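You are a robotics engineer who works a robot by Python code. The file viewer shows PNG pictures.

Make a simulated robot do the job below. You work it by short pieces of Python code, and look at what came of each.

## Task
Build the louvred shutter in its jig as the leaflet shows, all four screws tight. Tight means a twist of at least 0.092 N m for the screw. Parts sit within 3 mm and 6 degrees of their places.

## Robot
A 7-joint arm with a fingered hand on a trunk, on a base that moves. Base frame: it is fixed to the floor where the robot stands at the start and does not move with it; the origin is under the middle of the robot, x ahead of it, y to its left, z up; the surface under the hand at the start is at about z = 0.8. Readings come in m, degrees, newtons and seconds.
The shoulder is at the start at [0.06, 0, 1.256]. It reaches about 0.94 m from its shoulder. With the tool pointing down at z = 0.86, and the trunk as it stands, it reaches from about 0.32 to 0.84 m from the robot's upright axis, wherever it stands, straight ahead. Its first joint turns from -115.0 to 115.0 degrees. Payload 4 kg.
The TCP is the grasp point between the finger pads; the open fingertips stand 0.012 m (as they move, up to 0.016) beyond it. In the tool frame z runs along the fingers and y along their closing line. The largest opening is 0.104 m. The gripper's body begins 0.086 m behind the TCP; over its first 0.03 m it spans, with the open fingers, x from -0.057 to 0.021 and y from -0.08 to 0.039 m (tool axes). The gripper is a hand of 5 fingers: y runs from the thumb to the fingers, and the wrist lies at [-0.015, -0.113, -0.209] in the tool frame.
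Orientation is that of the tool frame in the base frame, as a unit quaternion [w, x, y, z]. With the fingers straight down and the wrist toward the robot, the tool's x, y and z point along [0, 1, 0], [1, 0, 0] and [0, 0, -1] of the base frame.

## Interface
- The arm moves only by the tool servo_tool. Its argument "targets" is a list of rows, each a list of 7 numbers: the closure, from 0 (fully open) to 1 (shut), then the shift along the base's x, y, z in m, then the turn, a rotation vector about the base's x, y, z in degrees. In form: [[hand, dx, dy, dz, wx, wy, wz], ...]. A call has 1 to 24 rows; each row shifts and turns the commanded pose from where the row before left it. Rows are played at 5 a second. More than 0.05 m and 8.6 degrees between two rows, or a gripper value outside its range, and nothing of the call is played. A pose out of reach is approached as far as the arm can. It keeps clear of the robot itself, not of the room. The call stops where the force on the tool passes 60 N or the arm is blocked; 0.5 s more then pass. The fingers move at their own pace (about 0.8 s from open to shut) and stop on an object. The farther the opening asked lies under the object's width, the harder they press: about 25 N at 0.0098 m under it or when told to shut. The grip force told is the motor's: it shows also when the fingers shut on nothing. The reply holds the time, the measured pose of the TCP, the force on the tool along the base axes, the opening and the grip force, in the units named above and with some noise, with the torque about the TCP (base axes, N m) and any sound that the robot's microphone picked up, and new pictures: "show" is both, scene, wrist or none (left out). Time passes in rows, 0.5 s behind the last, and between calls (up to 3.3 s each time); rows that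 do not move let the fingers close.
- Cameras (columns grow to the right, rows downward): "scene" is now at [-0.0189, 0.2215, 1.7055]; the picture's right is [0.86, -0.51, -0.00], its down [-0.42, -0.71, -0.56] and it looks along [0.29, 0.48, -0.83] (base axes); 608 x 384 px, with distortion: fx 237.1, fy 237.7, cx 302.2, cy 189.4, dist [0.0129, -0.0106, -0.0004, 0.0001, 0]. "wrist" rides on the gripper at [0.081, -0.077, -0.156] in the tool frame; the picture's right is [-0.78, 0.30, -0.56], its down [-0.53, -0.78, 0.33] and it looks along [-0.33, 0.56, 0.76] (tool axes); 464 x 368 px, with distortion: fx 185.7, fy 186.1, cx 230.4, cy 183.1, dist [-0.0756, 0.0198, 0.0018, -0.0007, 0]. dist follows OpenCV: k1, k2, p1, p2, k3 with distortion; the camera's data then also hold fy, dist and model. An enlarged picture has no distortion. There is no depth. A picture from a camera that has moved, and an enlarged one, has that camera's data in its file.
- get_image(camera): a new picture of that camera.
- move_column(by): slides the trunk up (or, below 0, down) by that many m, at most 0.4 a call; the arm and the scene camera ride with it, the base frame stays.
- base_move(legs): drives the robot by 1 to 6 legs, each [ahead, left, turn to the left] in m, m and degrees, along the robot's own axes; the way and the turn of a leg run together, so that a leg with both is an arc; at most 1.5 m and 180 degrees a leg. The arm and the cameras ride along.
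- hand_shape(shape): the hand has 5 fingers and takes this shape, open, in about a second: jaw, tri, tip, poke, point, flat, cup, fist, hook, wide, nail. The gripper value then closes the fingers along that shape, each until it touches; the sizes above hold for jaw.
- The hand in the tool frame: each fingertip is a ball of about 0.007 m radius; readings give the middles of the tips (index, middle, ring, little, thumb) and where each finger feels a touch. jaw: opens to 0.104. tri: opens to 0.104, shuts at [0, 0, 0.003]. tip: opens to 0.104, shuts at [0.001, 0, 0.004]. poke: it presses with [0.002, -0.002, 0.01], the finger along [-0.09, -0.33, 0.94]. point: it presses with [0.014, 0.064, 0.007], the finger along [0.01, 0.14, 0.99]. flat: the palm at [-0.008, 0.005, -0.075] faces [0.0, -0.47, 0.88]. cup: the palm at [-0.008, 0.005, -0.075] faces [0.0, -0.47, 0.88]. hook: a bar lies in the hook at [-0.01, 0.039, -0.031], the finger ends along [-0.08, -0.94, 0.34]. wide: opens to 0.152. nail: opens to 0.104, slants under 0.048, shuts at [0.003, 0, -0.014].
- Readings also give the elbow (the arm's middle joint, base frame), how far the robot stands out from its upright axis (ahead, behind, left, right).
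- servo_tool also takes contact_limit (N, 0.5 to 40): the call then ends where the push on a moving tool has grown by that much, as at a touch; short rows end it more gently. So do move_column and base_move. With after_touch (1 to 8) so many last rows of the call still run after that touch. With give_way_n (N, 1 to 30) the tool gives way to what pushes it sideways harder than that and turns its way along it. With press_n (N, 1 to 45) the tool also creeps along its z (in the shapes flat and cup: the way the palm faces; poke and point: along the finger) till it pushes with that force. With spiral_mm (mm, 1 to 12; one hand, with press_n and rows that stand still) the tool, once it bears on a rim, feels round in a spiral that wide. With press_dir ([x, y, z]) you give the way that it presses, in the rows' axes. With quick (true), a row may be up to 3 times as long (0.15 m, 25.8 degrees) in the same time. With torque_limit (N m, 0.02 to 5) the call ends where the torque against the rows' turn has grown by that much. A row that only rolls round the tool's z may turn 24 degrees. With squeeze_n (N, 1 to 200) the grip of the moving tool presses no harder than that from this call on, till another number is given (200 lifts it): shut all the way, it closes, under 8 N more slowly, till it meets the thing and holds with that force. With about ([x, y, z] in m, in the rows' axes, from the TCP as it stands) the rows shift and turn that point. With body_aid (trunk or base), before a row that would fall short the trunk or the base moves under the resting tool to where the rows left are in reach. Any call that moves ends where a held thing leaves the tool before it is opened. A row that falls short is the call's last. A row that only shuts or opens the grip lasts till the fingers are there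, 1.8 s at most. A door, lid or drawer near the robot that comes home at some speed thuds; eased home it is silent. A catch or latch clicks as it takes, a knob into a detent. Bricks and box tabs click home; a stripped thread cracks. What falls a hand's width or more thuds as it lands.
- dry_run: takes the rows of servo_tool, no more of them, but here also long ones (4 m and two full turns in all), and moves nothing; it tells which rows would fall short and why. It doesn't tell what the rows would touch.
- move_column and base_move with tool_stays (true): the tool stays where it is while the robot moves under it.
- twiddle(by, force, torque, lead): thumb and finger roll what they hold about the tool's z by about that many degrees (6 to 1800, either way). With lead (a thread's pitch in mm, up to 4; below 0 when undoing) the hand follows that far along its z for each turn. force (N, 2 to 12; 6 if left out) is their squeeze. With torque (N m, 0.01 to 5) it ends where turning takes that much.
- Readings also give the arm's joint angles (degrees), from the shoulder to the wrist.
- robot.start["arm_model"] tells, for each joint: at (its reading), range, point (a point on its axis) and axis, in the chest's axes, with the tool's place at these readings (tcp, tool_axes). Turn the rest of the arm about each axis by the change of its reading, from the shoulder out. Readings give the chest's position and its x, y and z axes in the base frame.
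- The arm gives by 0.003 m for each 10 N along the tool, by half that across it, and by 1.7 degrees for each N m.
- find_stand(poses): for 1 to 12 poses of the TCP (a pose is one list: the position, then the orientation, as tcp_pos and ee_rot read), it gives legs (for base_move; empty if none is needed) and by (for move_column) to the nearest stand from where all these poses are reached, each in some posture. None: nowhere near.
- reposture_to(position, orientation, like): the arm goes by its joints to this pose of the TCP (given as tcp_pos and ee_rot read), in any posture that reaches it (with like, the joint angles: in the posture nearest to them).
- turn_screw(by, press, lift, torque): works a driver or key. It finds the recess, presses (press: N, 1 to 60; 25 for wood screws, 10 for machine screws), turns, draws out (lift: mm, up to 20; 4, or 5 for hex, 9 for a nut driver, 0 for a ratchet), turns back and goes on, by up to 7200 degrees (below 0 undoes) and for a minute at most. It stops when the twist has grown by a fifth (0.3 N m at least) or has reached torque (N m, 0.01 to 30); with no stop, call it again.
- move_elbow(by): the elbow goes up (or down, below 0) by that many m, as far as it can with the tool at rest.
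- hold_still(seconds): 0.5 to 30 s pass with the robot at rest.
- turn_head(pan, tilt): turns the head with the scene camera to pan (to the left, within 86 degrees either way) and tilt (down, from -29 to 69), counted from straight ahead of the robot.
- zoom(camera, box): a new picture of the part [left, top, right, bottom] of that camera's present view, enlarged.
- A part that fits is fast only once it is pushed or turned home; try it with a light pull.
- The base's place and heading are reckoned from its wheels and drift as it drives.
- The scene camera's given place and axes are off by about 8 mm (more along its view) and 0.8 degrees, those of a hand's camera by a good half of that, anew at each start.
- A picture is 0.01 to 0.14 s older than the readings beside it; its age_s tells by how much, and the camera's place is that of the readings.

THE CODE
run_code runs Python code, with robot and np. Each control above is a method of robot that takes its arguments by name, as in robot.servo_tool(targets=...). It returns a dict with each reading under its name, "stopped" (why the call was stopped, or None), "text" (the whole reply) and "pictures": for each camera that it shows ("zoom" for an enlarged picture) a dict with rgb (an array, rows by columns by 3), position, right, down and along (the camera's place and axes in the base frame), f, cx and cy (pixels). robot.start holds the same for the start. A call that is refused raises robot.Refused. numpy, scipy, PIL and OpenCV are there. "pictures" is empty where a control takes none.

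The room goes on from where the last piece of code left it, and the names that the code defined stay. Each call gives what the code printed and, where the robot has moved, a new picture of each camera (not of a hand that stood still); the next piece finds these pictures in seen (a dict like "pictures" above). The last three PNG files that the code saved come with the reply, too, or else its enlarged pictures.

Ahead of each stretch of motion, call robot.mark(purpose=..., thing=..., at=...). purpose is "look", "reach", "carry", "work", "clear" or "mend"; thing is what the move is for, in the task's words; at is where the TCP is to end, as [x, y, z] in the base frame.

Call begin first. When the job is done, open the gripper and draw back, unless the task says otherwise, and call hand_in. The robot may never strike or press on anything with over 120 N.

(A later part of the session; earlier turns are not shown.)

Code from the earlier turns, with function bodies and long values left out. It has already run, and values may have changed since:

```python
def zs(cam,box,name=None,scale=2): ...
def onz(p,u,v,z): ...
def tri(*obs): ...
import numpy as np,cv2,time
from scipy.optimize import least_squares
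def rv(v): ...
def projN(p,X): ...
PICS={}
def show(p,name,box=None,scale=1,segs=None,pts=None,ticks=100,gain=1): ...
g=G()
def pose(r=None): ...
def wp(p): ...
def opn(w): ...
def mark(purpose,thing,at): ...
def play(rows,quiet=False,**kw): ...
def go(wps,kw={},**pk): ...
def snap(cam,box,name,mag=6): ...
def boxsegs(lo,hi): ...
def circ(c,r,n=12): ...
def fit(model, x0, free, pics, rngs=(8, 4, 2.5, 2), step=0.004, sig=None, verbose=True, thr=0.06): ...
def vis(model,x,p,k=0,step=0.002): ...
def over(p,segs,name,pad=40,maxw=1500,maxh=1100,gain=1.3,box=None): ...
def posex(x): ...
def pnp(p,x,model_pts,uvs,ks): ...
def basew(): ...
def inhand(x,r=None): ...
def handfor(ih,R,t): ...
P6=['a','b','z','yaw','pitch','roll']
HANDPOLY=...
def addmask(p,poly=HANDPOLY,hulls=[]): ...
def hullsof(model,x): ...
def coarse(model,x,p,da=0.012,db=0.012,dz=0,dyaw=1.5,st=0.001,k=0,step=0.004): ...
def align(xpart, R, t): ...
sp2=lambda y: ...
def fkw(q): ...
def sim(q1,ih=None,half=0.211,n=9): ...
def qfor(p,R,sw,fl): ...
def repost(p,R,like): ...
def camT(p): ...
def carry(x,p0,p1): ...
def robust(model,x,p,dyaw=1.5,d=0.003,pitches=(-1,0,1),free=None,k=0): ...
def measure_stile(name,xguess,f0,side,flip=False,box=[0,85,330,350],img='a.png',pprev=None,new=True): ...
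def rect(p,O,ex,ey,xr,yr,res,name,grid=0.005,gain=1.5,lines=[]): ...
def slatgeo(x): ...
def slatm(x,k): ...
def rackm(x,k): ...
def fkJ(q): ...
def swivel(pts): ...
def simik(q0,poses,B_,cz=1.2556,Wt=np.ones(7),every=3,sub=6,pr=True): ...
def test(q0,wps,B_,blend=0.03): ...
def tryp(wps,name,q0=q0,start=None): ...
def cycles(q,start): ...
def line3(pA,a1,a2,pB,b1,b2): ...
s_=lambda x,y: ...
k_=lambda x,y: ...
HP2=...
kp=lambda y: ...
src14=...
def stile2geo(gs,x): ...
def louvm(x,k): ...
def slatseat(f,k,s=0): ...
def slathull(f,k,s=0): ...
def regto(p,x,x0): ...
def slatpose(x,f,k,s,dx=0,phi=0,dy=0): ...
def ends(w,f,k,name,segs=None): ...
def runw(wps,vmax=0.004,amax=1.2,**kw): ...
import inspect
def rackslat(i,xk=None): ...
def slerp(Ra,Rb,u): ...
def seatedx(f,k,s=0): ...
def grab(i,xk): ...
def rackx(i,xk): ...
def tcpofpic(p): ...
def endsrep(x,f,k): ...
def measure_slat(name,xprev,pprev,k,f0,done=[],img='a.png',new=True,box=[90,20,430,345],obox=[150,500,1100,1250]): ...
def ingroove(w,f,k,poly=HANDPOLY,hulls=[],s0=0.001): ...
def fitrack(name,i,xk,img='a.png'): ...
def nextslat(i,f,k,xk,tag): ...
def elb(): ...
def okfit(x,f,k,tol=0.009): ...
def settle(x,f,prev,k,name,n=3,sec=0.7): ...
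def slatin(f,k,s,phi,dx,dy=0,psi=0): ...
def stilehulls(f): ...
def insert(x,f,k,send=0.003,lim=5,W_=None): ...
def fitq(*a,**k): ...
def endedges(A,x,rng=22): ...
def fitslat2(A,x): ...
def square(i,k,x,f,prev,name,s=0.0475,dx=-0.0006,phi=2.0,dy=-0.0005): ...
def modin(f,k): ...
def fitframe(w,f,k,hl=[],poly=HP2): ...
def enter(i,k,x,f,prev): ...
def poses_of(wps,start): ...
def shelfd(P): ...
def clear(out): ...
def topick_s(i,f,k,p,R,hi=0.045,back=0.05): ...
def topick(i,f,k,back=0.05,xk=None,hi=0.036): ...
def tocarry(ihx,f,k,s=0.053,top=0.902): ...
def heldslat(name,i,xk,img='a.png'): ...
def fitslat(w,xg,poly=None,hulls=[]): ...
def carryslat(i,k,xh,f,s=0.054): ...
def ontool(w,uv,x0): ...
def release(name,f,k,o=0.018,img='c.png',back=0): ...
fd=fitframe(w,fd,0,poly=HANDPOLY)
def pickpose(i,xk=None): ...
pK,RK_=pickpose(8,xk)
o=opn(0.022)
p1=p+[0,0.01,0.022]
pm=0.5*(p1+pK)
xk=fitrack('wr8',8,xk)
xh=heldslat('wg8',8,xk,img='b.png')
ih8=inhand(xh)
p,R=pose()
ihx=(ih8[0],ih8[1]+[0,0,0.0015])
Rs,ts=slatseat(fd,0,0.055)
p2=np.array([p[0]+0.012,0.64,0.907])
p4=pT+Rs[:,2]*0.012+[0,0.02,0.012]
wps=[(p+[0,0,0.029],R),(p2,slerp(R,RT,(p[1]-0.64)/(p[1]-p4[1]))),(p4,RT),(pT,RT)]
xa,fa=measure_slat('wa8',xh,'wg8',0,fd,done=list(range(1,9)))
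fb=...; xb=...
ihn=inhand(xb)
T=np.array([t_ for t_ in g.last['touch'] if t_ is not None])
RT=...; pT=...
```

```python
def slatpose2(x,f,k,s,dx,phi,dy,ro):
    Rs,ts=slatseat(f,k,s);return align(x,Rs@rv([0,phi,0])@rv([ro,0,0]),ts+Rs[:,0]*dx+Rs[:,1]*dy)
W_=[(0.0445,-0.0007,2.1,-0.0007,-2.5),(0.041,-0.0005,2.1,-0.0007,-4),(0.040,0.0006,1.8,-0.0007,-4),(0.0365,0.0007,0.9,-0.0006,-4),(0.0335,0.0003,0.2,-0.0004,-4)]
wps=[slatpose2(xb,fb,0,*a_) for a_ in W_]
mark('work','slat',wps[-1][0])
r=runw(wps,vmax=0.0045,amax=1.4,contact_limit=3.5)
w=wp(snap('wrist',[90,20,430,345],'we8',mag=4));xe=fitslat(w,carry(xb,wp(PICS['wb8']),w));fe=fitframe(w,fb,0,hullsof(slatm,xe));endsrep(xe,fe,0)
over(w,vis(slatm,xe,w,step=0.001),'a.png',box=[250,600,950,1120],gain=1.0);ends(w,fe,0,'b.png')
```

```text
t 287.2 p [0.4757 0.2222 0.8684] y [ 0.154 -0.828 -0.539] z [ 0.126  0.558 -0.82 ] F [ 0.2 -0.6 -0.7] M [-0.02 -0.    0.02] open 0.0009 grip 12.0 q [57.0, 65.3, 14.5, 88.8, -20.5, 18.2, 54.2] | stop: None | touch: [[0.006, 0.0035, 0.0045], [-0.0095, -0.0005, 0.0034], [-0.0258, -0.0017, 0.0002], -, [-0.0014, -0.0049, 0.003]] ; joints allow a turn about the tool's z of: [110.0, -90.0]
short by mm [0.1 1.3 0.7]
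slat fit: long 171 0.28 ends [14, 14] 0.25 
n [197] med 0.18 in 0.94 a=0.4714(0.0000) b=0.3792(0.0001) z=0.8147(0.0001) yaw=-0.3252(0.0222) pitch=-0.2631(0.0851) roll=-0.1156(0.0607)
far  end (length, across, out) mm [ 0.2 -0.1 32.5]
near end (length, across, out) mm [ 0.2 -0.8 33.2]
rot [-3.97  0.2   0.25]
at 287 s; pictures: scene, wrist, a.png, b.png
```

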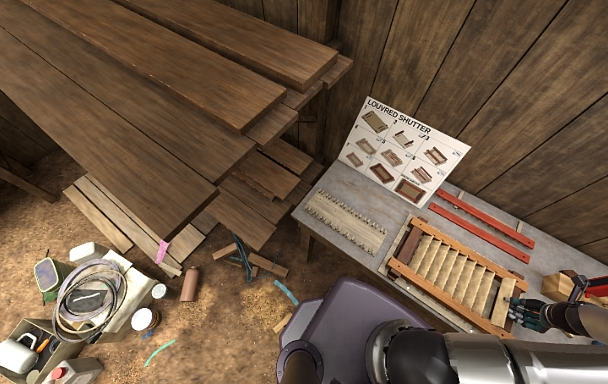

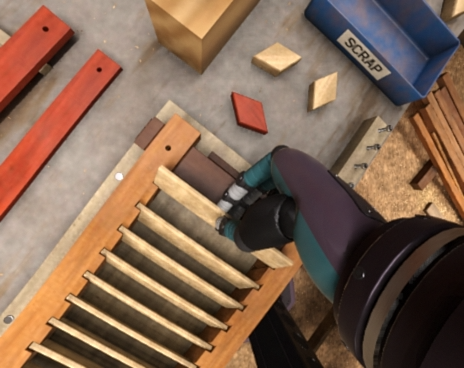

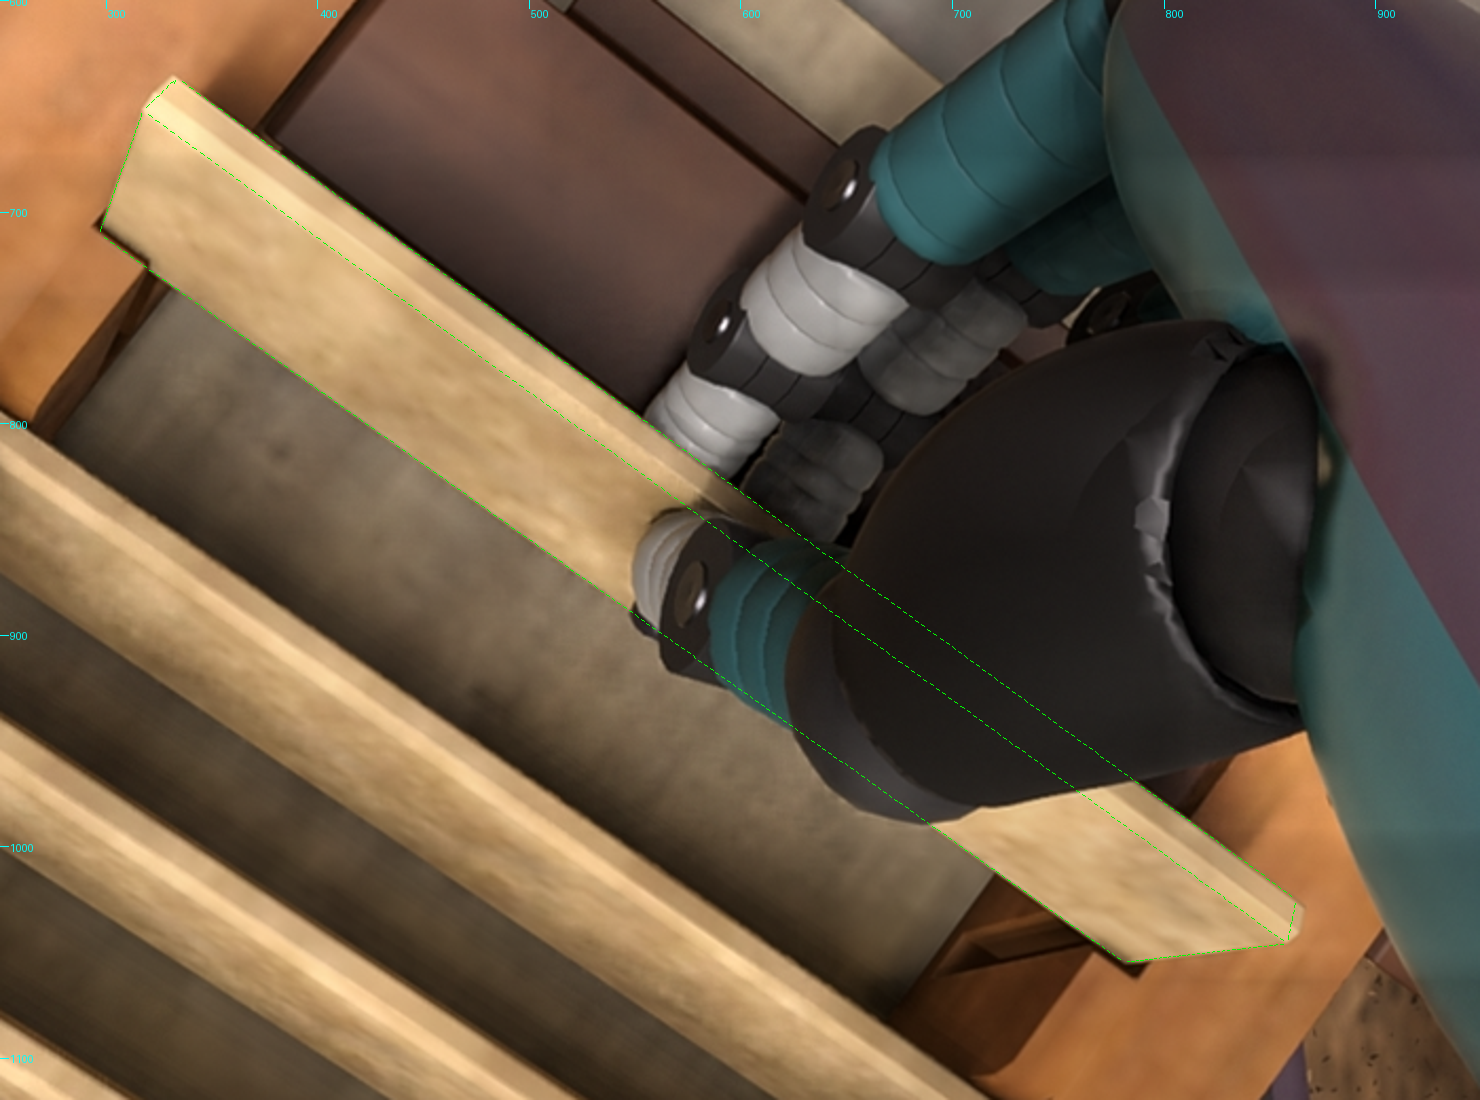

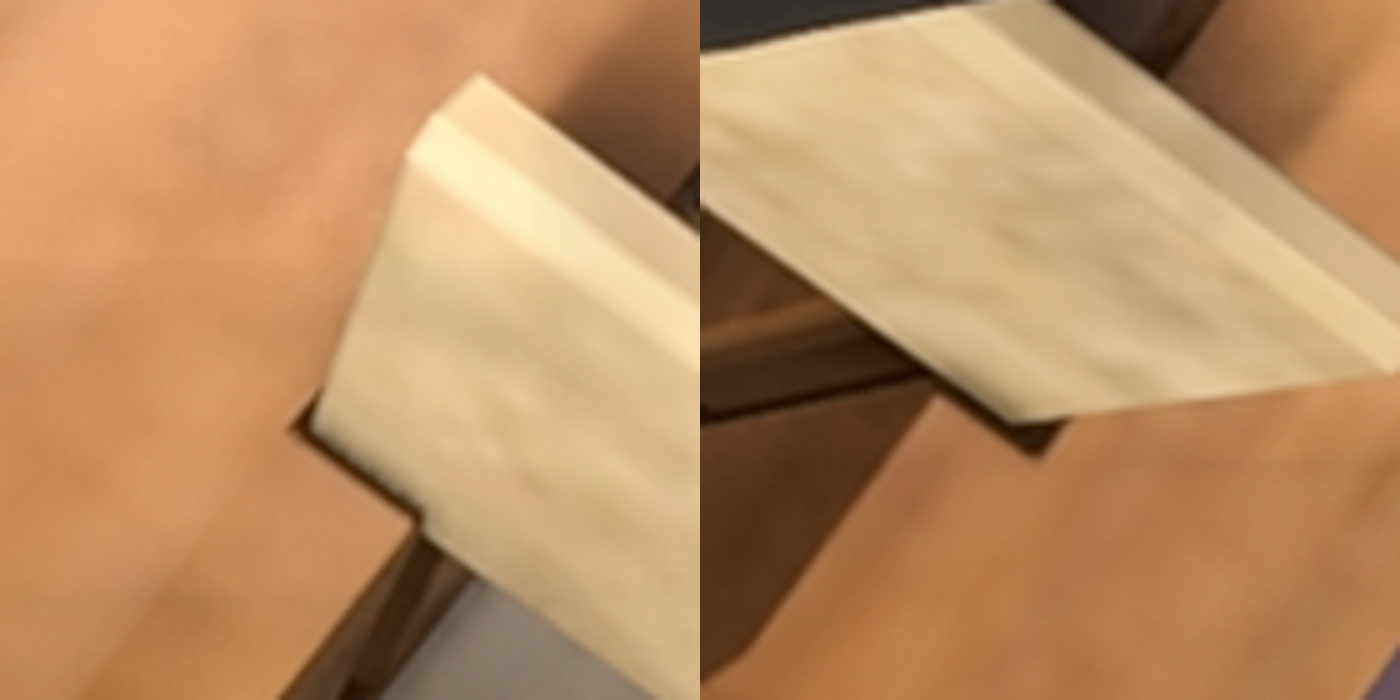

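```python
Rs,ts=slatseat(fe,0);p,R=pose()
mark('clear','slat',p+Rs[:,2]*0.016+[0,0,0.003])
d=g.Rw.T@(Rs[:,2]*0.008+np.array([0,0,0.0015]))
r=play([[opn(0.013),0,0,0,0,0,0],[opn(0.013),*d,0,0,0],[opn(0.013),*d,0,0,0]])
w=wp(snap('wrist',[90,20,430,345],'wd8',mag=4))
A=addmask(dict(w),HANDPOLY,hulls=[slathull(fe,j) for j in range(9)])
fd=coarse(louvm,fe,A,0.004,0.004,dz=0.003,dyaw=0.5,step=0.006);fd=fit(louvm,fd,P6,[A],rngs=(4,2,2))
over(w,sum([vis(slatm,seatedx(fd,k),w) for k in (0,1,2)],[]),'c.png',box=[0,450,1100,1400],gain=1.1,maxw=1300,maxh=1100)
zs('scene',[380,200,560,350],'b.png')
```

```text
t 289.0 p [0.4755 0.213  0.8823] y [ 0.156 -0.827 -0.541] z [ 0.125  0.559 -0.819] F [-0.1 -1.3 -0.3] M [-0.02 -0.01  0.  ] open 0.0115 grip 0.1 q [58.3, 63.8, 15.5, 88.4, -20.2, 20.3, 53.0] | stop: None | joints allow a turn about the tool's z of: [110.0, -110.0]
n [179] med 0.14 in 0.93 a=0.4705(0.0001) b=0.3782(0.0001) z=0.8145(0.0001) yaw=-0.4055(0.0236) pitch=-0.2445(0.0801) roll=-0.1091(0.0531)
at 289 s; pictures: scene, wrist, c.png, b.png
```

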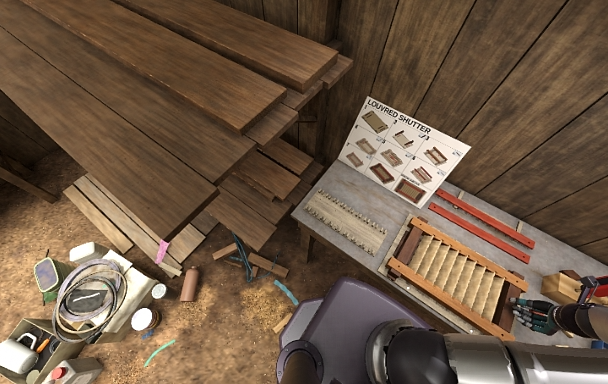

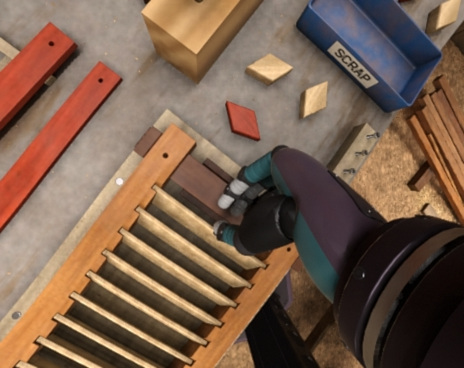

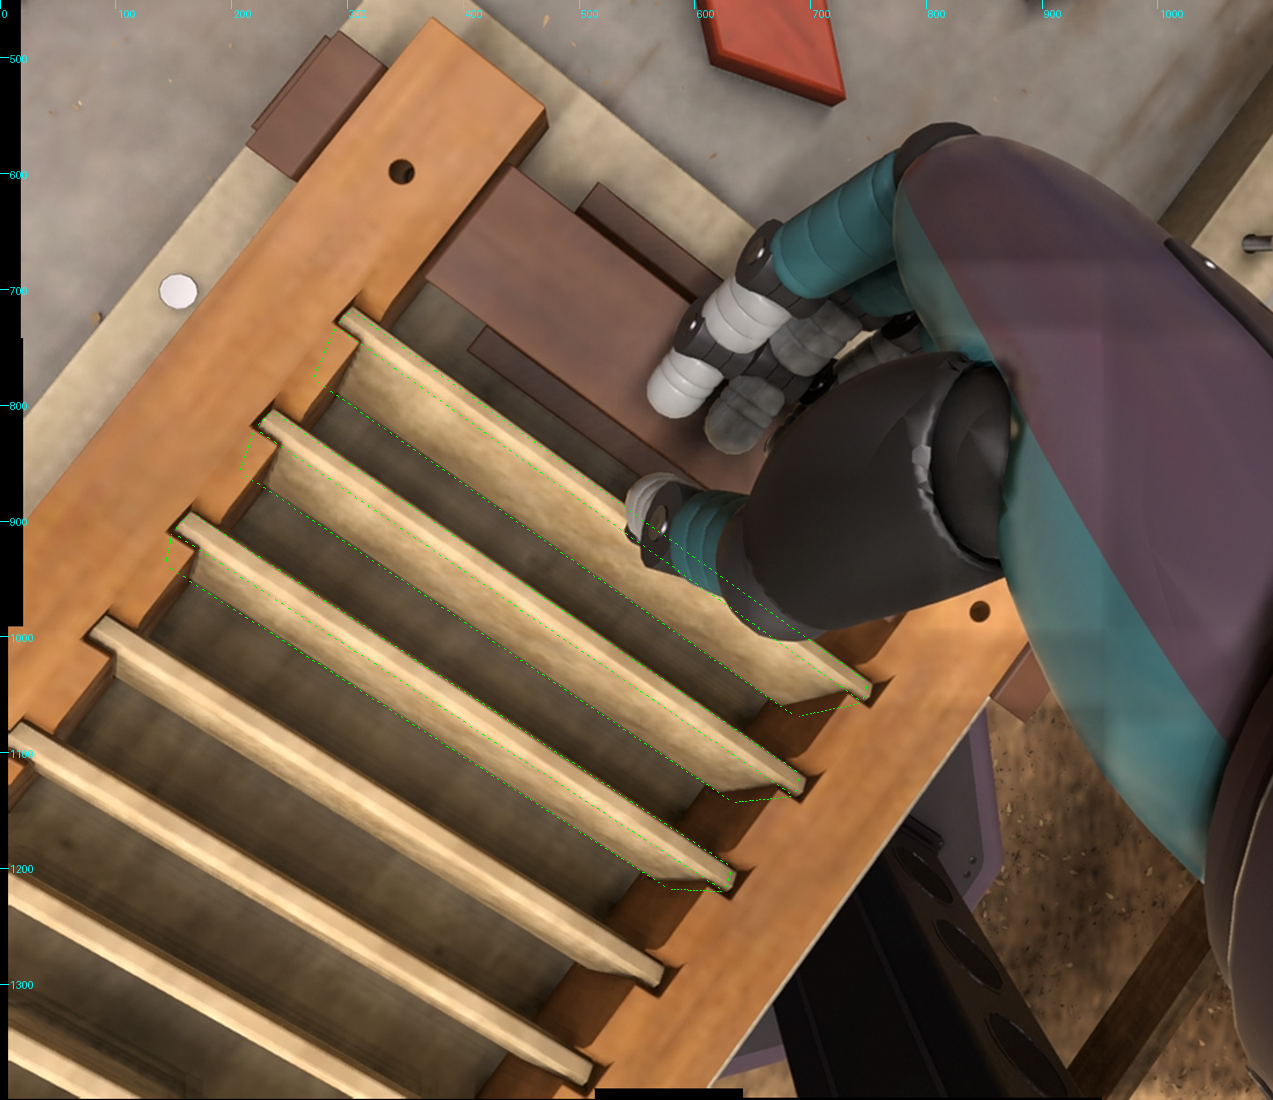

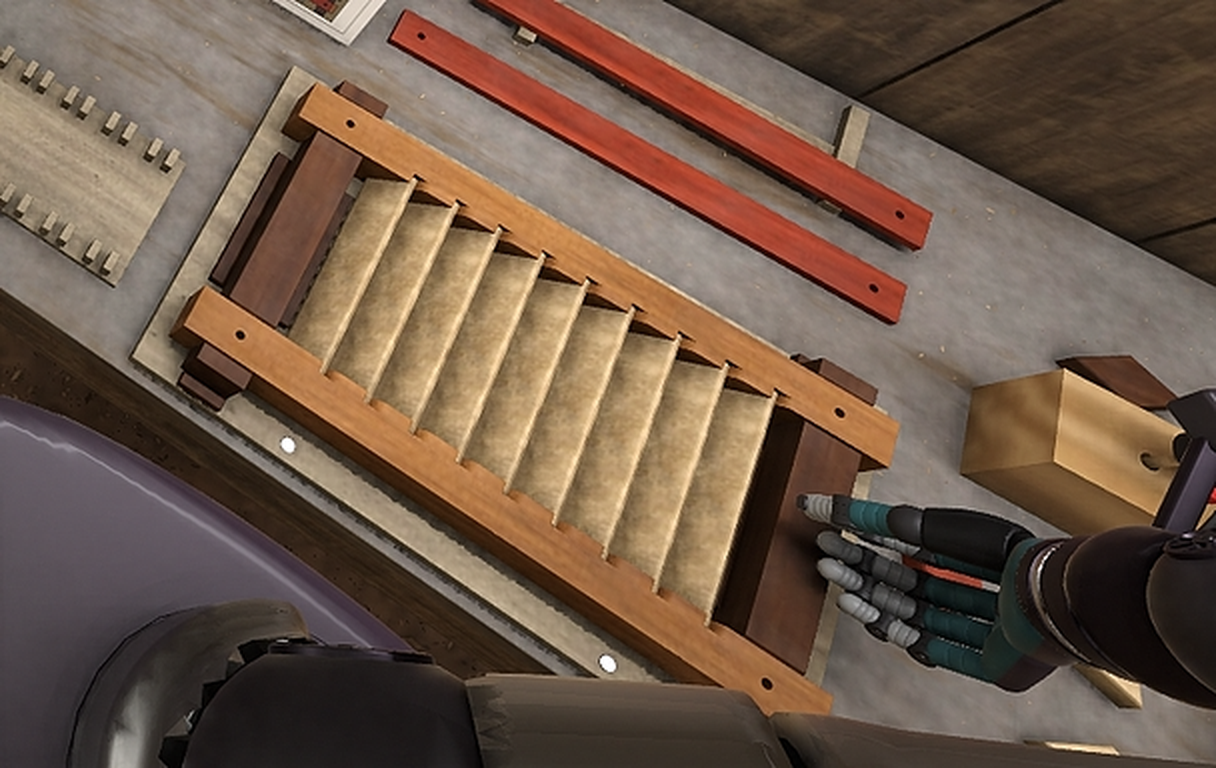

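```python
ingroove(wp(PICS['wd8']),fd,0)
w=wp(snap('wrist',[0,0,200,260],'ws1',mag=4))
sc=wp(snap('scene',[390,180,570,350],'s10',mag=6))
show(PICS['ws1'],'a.png');show(PICS['s10'],'b.png')
print(pose(),basew())
```

```text
groove 0 far/near out mm 1.4 0.3
(array([0.4755, 0.213 , 0.8823]), array([[ 0.9798,  0.1561,  0.1251],
       [ 0.0602, -0.8267,  0.5594],
       [ 0.1908, -0.5405, -0.8194]])) (np.float64(0.0236679584408434), np.float64(0.5430542585628461), np.float64(0.1999999999999993))
at 289 s; pictures: a.png, b.png
```

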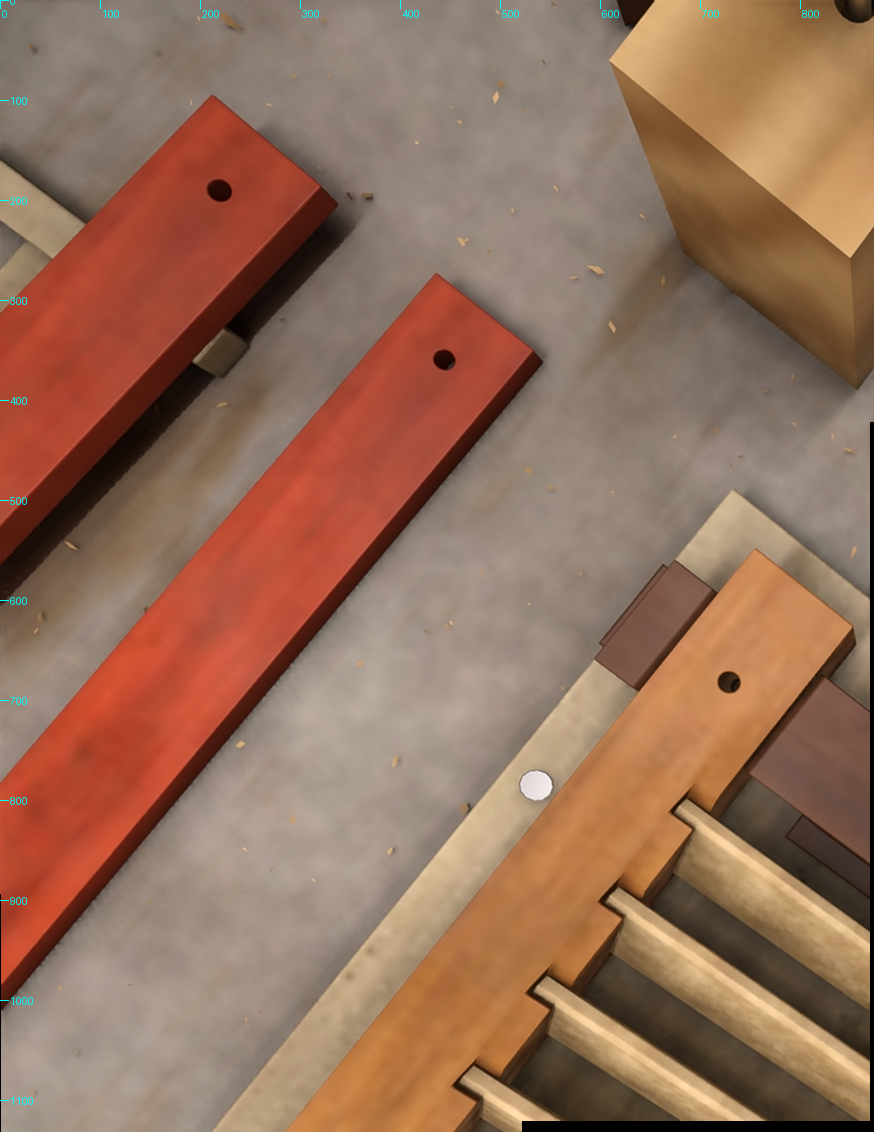

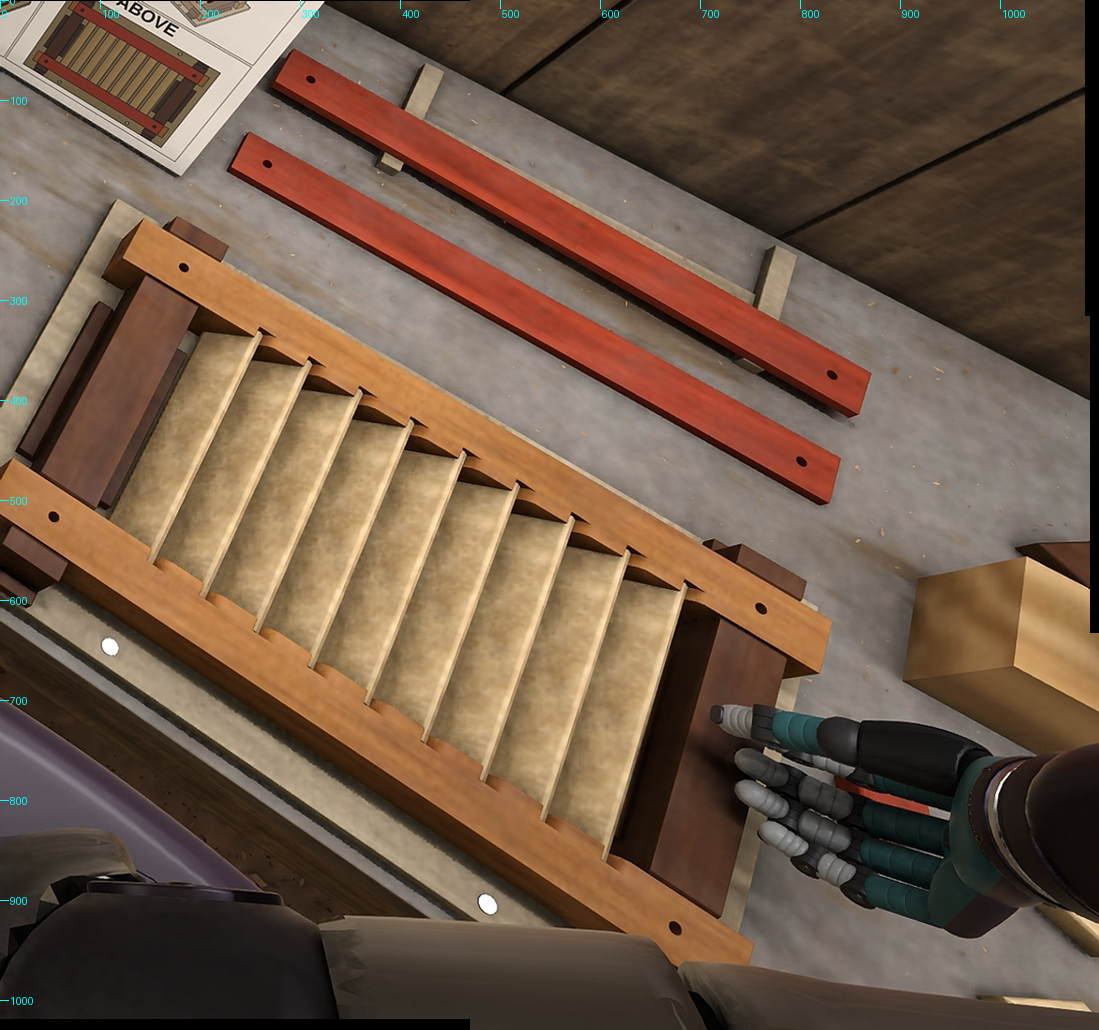

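```python
def stripgeo(x):
    # x across (a), y along (b); origin: middle of the underside
    lo,hi=[-x['W']/2,-x['L']/2,0],[x['W']/2,x['L']/2,x['T']]
    S=boxsegs(lo,hi)+circ([0,x['c'],x['T']],x['r'])+circ([0,-x['c'],x['T']],x['r'])
    return S,[(lo,hi)]
def stripm(x,k): return (*stripgeo(x),*posex(x))
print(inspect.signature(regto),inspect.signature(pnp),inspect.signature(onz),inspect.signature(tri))
try: print(src14[-1800:])
except Exception as e: print(e)
w=wp(PICS['ws1'])
for uv in((444,359),(219,190)): print(onz(w,uv,0.81) , onz(w,uv,0.82))
```

```text
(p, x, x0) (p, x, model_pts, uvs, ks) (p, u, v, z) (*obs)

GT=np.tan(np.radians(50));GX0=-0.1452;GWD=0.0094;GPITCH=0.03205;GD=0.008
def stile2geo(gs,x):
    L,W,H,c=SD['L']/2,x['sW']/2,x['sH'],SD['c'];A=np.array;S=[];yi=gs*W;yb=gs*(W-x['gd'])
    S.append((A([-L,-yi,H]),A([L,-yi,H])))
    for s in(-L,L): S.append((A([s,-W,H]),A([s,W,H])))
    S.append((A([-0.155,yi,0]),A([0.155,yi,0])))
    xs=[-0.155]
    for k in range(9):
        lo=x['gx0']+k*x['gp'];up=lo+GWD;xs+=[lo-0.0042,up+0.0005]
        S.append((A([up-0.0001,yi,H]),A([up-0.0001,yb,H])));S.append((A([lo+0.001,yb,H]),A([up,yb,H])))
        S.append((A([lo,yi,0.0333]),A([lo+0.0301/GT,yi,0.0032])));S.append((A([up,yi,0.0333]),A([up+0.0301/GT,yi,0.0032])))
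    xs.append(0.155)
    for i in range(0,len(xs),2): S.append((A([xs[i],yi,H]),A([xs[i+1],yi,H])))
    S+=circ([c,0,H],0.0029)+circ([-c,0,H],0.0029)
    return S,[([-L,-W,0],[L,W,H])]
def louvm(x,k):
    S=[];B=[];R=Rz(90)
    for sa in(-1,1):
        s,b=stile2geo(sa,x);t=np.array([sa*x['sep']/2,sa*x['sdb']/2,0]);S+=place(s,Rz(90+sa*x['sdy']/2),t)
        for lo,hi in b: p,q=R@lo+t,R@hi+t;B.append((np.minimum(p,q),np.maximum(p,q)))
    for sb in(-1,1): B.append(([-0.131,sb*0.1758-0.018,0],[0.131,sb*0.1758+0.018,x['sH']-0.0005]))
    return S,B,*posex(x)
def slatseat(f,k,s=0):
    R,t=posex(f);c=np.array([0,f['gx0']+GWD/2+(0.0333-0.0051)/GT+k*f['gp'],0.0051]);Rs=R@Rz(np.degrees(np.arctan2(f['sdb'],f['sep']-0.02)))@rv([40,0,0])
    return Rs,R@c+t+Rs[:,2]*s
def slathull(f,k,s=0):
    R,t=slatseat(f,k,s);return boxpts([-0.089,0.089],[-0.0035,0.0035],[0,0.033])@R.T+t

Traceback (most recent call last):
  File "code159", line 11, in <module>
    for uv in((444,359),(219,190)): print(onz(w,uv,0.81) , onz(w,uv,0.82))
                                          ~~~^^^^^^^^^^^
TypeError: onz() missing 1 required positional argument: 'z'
at 289 s; pictures: none, as the robot has not moved
```

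```python
F0=dict(fd,a=0.4713,b=0.3788,z=0.8146,yaw=-0.36,pitch=-0.25,roll=-0.17,sep=0.1961,sdb=-0.0005)
allsl=lambda f:[slathull(f,j) for j in range(9)]
# scene picture: register on the frame through the holes
sc=wp(PICS['s10']);R,t=posex(F0)
H_=[[0.098,0.176,0.0353],[0.098,-0.176,0.0353],[-0.098,0.176,0.0353],[-0.098,-0.176,0.0353]]
UV=[(183.5,267),(761,608),(53.5,517),(674.5,928)]
def res(v):
    R,t=posex(dict(F0,**dict(zip(P6,v))));return np.r_[(projN(sc,np.array(H_)@R.T+t)-np.array(UV)).ravel(),0.3*(v[4]),0.3*v[5]]
s=least_squares(res,[F0[k] for k in P6]);fs=dict(F0,**dict(zip(P6,s.x)));print(s.fun.round(1))
fs=fit(louvm,fs,P6,[addmask(dict(sc),np.array([[0,0],[1,0],[1,1.]]),hulls=allsl(fs))],rngs=(4,2,2))
scR=regto(sc,fs,F0)
pics=[scR]
for n,done in(('ws1',0),('w35',8),('wg3',6),('wb3e',6),('w36',8)):
    w=wp(PICS[n]);A=addmask(dict(w),HP2,hulls=[slathull(F0,j) for j in range(9)])
    f=coarse(louvm,F0,A,0.005,0.005,dz=0.004,dyaw=0.5,step=0.006);f=fit(louvm,f,P6,[A],rngs=(4,2,2))
    pics.append(regto(w,f,F0))
for uvs in(((444,359),(801,461)),((219,190),(832,374.5))): print(tri((pics[1],*uvs[0]),(scR,*uvs[1])))
```

```text
[-0.1 -0.   0.1  0.   0.1 -0.  -0.1  0.  -0.   0.2]
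n [316] med 0.08 in 0.99 a=0.4696(0.0002) b=0.3829(0.0001) z=0.7962(0.0003) yaw=-1.2382(0.0239) pitch=0.3399(0.0460) roll=0.5536(0.0463)
n [96] med 0.11 in 0.86 a=0.4702(0.0002) b=0.3745(0.0001) z=0.8152(0.0009) yaw=-0.3635(0.1144) pitch=-0.0221(0.1939) roll=-0.0122(0.4109)
n [318] med 0.19 in 1.0 a=0.4755(0.0000) b=0.3788(0.0002) z=0.8150(0.0000) yaw=-0.1772(0.0184) pitch=0.0240(0.0386) roll=-0.2131(0.0155)
n [354] med 0.2 in 0.99 a=0.4747(0.0000) b=0.3794(0.0002) z=0.8172(0.0000) yaw=-0.1722(0.0175) pitch=0.0475(0.0334) roll=-0.2772(0.0145)
n [274] med 0.15 in 0.99 a=0.4714(0.0000) b=0.3786(0.0001) z=0.8155(0.0000) yaw=-0.4378(0.0085) pitch=-0.4550(0.0401) roll=-0.3044(0.0180)
n [294] med 0.17 in 0.99 a=0.4736(0.0000) b=0.3774(0.0001) z=0.8146(0.0000) yaw=-0.2882(0.0084) pitch=-0.3171(0.0353) roll=-0.1871(0.0166)
(array([0.6997, 0.1799, 0.8177]), [np.float64(0.0005151112491382441), np.float64(0.0005151112491382198)])
(array([0.7631, 0.1817, 0.8284]), [np.float64(0.00014776383259420585), np.float64(0.00014776383259439057)])
at 289 s; pictures: none, as the robot has not moved
```

```python
SP=[]
for (a0,b0,z0),uvL in(((0.6997,0.1799,0.8177),(267,163.5)),((0.7631,0.1817,0.8284),(310.5,79))):
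    hL=onz(scR,*uvL,z0-0.001);c=(np.array([a0,b0,z0])+hL)/2;yaw=np.degrees(np.arctan2(-(hL[0]-a0),hL[1]-b0));print(hL,c,yaw,np.linalg.norm(hL[:2]-[a0,b0]))
    x=dict(a=c[0],b=c[1],z=z0-0.009,yaw=yaw,pitch=0,roll=0,W=0.035,L=0.393,T=0.009,c=0.176,r=0.0029)
    x=fit(stripm,x,['a','b','z','yaw','W','L','T','roll'],[scR,pics[1]],rngs=(10,6,3,2))
    x=fit(stripm,x,['a','b','z','yaw','W','L','T','r','c','roll','pitch'],[scR,pics[1]],rngs=(3,2))
    SP.append(x)
    for j in range(2,6):
        try: y=fit(stripm,x,['a','b','z','yaw'],[pics[j]],rngs=(8,4,2),sig=dict(a=0.002,b=0.002,z=0.002))
        except Exception as e: print(e)
over(pics[1],vis(stripm,SP[0],pics[1])+vis(stripm,SP[1],pics[1]),'a.png',box=[0,50,600,1000])
over(scR,vis(stripm,SP[0],scR)+vis(stripm,SP[1],scR),'b.png',box=[200,20,900,520])
over(pics[2],vis(stripm,SP[0],pics[2])+vis(stripm,SP[1],pics[2]),'c.png',box=[50,0,650,280])
```

```text
[0.7008 0.529  0.8167] [0.7002 0.3545 0.8172] -0.17554212370004285 0.3491403495613159
n [326, 197] med 0.14 in 0.94 a=0.7096(0.0003) b=0.3524(0.0001) z=0.7975(0.0005) yaw=-0.2955(0.1151) W=0.0360(0.0001) L=0.3877(0.0002) T=0.0074(0.0001) roll=-0.2867(0.1704)
n [331, 201] med 0.14 in 0.94 a=0.7094(0.0003) b=0.3525(0.0001) z=0.7978(0.0005) yaw=-0.3063(0.1134) W=0.0353(0.0006) L=0.3877(0.0002) T=0.0076(0.0003) r=0.0023(0.0001) c=0.1743(0.0002) roll=-0.3150(0.1671) pitch=-1.3494(1.4315)
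n [308] med 0.09 in 0.94 a=0.7128(0.0003) b=0.3499(0.0005) z=0.7970(0.0003) yaw=-0.4945(0.0164)
n [302] med 0.05 in 0.96 a=0.7135(0.0004) b=0.3494(0.0006) z=0.7963(0.0003) yaw=-0.4998(0.0176)
n [205] med 0.06 in 0.99 a=0.7119(0.0003) b=0.3506(0.0003) z=0.7954(0.0003) yaw=-0.4114(0.0158)
n [153] med 0.05 in 1.0 a=0.7098(0.0002) b=0.3525(0.0014) z=0.7971(0.0003) yaw=-0.3608(0.0181)
[0.7767 0.5304 0.8274] [0.7699 0.3561 0.8279] -2.2412076384049584 0.34897149825926194
n [344, 109] med 0.31 in 0.96 a=0.7686(0.0009) b=0.3581(0.0003) z=0.8222(0.0011) yaw=-1.8525(0.2380) W=0.0344(0.0001) L=0.3920(0.0004) T=0.0072(0.0001) roll=0.1996(0.2804)
n [344, 108] med 0.14 in 0.91 a=0.7661(0.0008) b=0.3584(0.0003) z=0.8252(0.0009) yaw=-2.8765(0.3713) W=0.0414(0.0012) L=0.3918(0.0004) T=0.0060(0.0001) r=0.0032(0.0001) c=0.1765(0.0002) roll=-0.7588(0.3498) pitch=9.7304(1.3009)
n [131] med 0.13 in 0.96 a=0.8261(0.0010) b=0.3581(0.0016) z=0.7901(0.0006) yaw=-3.4488(0.0395)
n [104] med 0.09 in 0.85 a=0.7659(0.0012) b=0.3544(0.0014) z=0.8249(0.0008) yaw=-3.4273(0.0578)
n [37] med 0.46 in 0.75 a=0.7768(0.0016) b=0.3584(0.0014) z=0.8134(0.0014) yaw=-0.4043(0.1647)
n [24] med 0.09 in 1.0 a=0.7641(0.0013) b=0.3585(0.0014) z=0.8252(0.0013) yaw=-2.9436(0.1793)
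at 289 s; pictures: a.png, b.png, c.png
```

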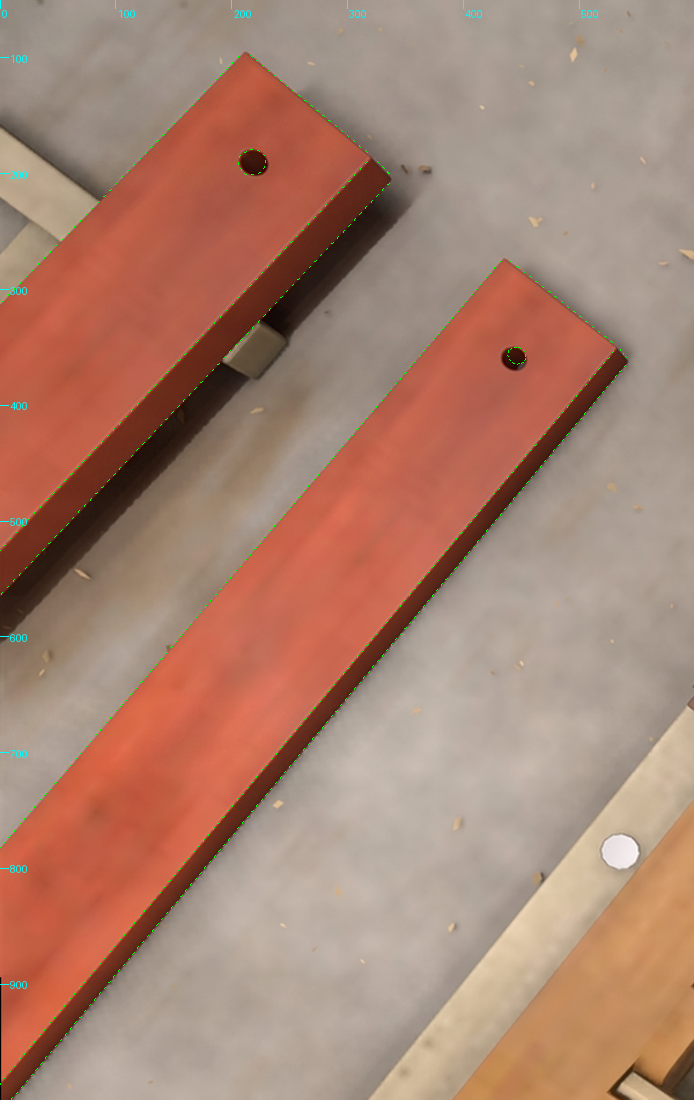

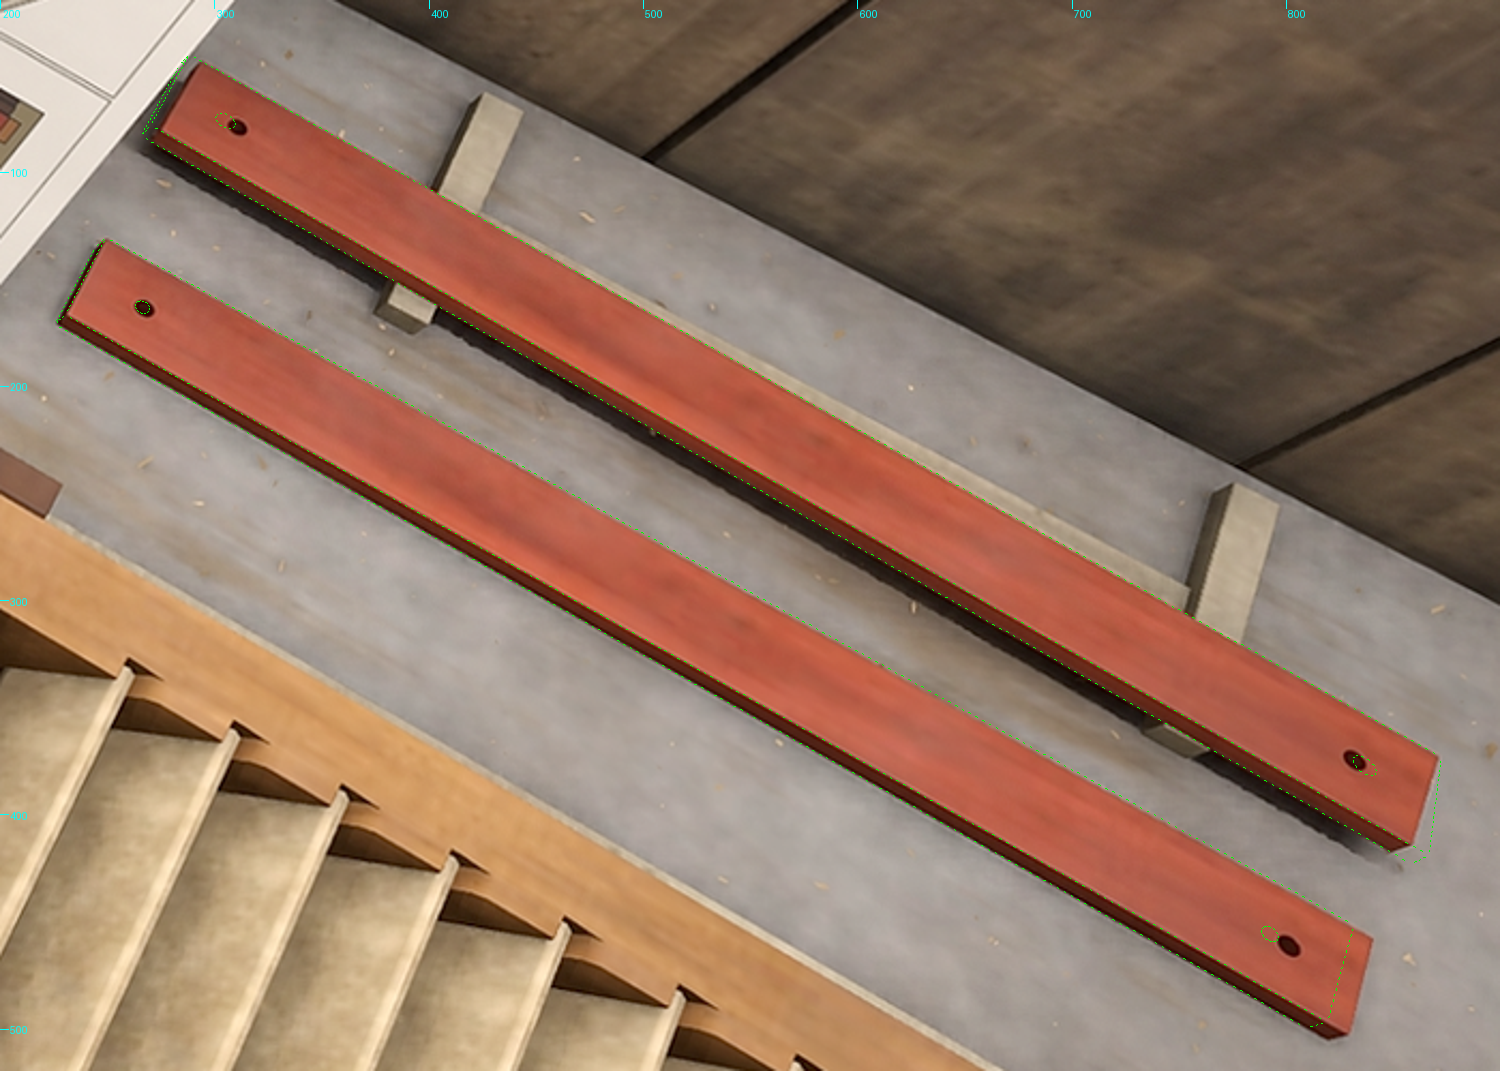

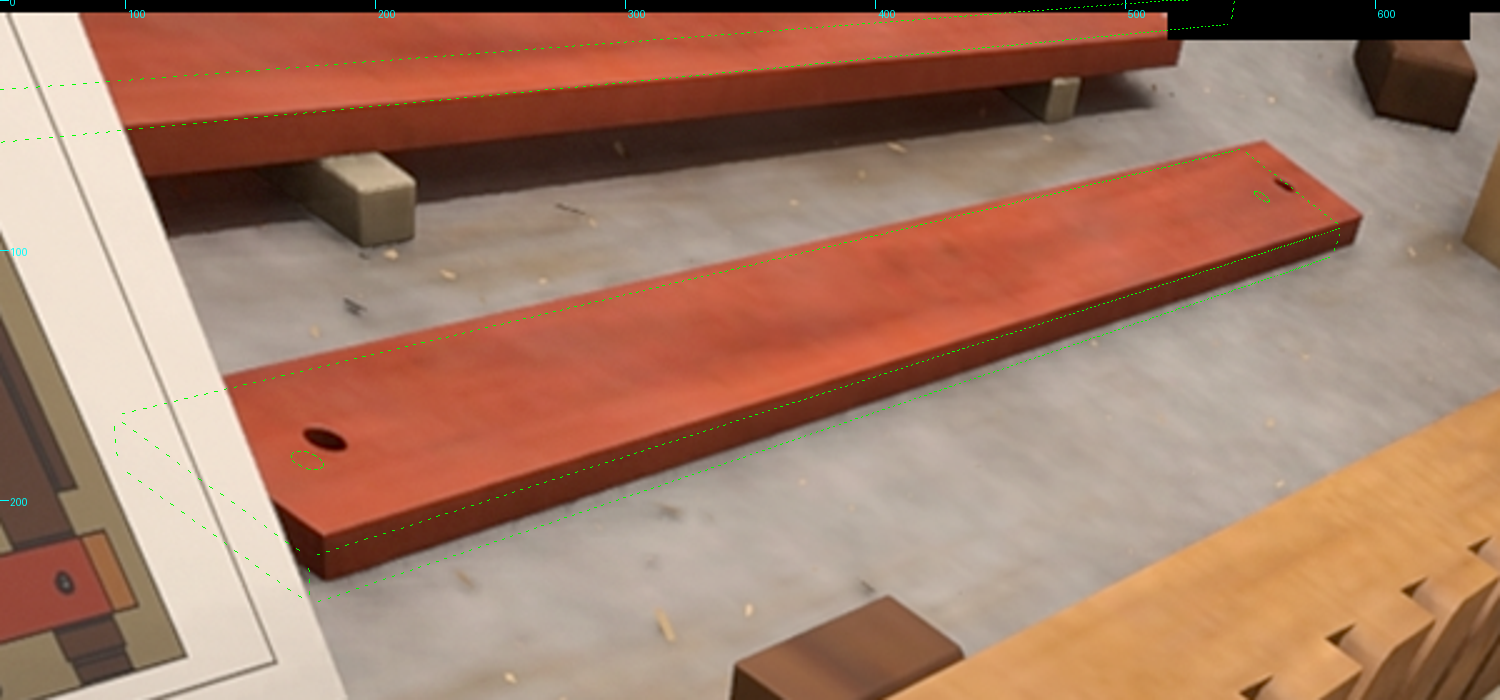

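```python
pics[1]=regto(wp(PICS['ws1']),fd,F0)
SP=[]
for z0,uvR,uvL in((0.8098,(801,461),(267,163.5)),(0.8203,(832,374.5),(310.5,79))):
    hL=onz(scR,*uvL,z0);hR=onz(scR,*uvR,z0);c=(hR+hL)/2;yaw=np.degrees(np.arctan2(-(hL[0]-hR[0]),hL[1]-hR[1]))
    x=dict(a=c[0],b=c[1],z=z0-0.0075,yaw=yaw,pitch=0,roll=0,W=0.0355,L=0.392,T=0.0075,c=0.176,r=0.0029)
    x=fit(stripm,x,['a','b','z','yaw','W','L','T','r'],[scR],rngs=(4,3,2),step=0.002,sig=dict(z=0.001))
    SP.append(x)
    for j in range(1,6):
        y=coarse(stripm,x,pics[j],0.004,0.004,dz=0.003,dyaw=0.5,step=0.006)
        y=fit(stripm,y,['a','b','z','yaw','T'],[pics[j]],rngs=(4,2),step=0.002,sig=dict(a=0.002,b=0.002,z=0.002))
over(pics[1],vis(stripm,SP[0],pics[1])+vis(stripm,SP[1],pics[1]),'a.png',box=[0,50,600,1000],maxh=700)
over(scR,vis(stripm,SP[0],scR)+vis(stripm,SP[1],scR),'b.png',box=[200,20,900,520])
over(pics[2],vis(stripm,SP[0],pics[2])+vis(stripm,SP[1],pics[2]),'c.png',box=[50,0,650,280])
```

```text
n [672] med 0.07 in 0.99 a=0.7049(0.0005) b=0.3516(0.0003) z=0.8033(0.0007) yaw=-0.1550(0.0125) W=0.0351(0.0001) L=0.3921(0.0003) T=0.0073(0.0001) r=0.0029(0.0001)
n [387] med 0.06 in 1.0 a=0.7047(0.0001) b=0.3519(0.0001) z=0.8040(0.0002) yaw=-0.1218(0.0090) T=0.0072(0.0000)
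n [642] med 0.05 in 1.0 a=0.7040(0.0002) b=0.3533(0.0003) z=0.8042(0.0002) yaw=-0.1162(0.0104) T=0.0072(0.0000)
n [638] med 0.05 in 0.98 a=0.7040(0.0002) b=0.3533(0.0004) z=0.8042(0.0002) yaw=-0.1273(0.0118) T=0.0071(0.0000)
n [414] med 0.06 in 1.0 a=0.7049(0.0002) b=0.3516(0.0002) z=0.8033(0.0003) yaw=-0.1495(0.0108) T=0.0072(0.0000)
n [297] med 0.04 in 1.0 a=0.7048(0.0002) b=0.3526(0.0014) z=0.8038(0.0003) yaw=-0.1468(0.0131) T=0.0072(0.0000)
n [667] med 0.08 in 0.98 a=0.7760(0.0006) b=0.3529(0.0003) z=0.8132(0.0007) yaw=-2.1440(0.0137) W=0.0351(0.0001) L=0.3920(0.0003) T=0.0073(0.0001) r=0.0029(0.0001)
n [210] med 0.05 in 1.0 a=0.7751(0.0002) b=0.3535(0.0001) z=0.8146(0.0003) yaw=-2.0611(0.0217) T=0.0074(0.0000)
n [357] med 0.07 in 0.99 a=0.7750(0.0008) b=0.3500(0.0008) z=0.8141(0.0005) yaw=-2.0266(0.0186) T=0.0073(0.0000)
n [338] med 0.08 in 0.93 a=0.7783(0.0013) b=0.3499(0.0014) z=0.8120(0.0008) yaw=-2.0459(0.0270) T=0.0074(0.0001)
n [173] med 0.05 in 0.99 a=0.7755(0.0005) b=0.3569(0.0014) z=0.8137(0.0005) yaw=-2.0732(0.0345) T=0.0074(0.0001)
n [68] med 0.07 in 1.0 a=0.7715(0.0014) b=0.3519(0.0014) z=0.8097(0.0015) yaw=-2.0969(0.0843) T=0.0085(0.0001)
at 289 s; pictures: a.png, b.png, c.png
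```

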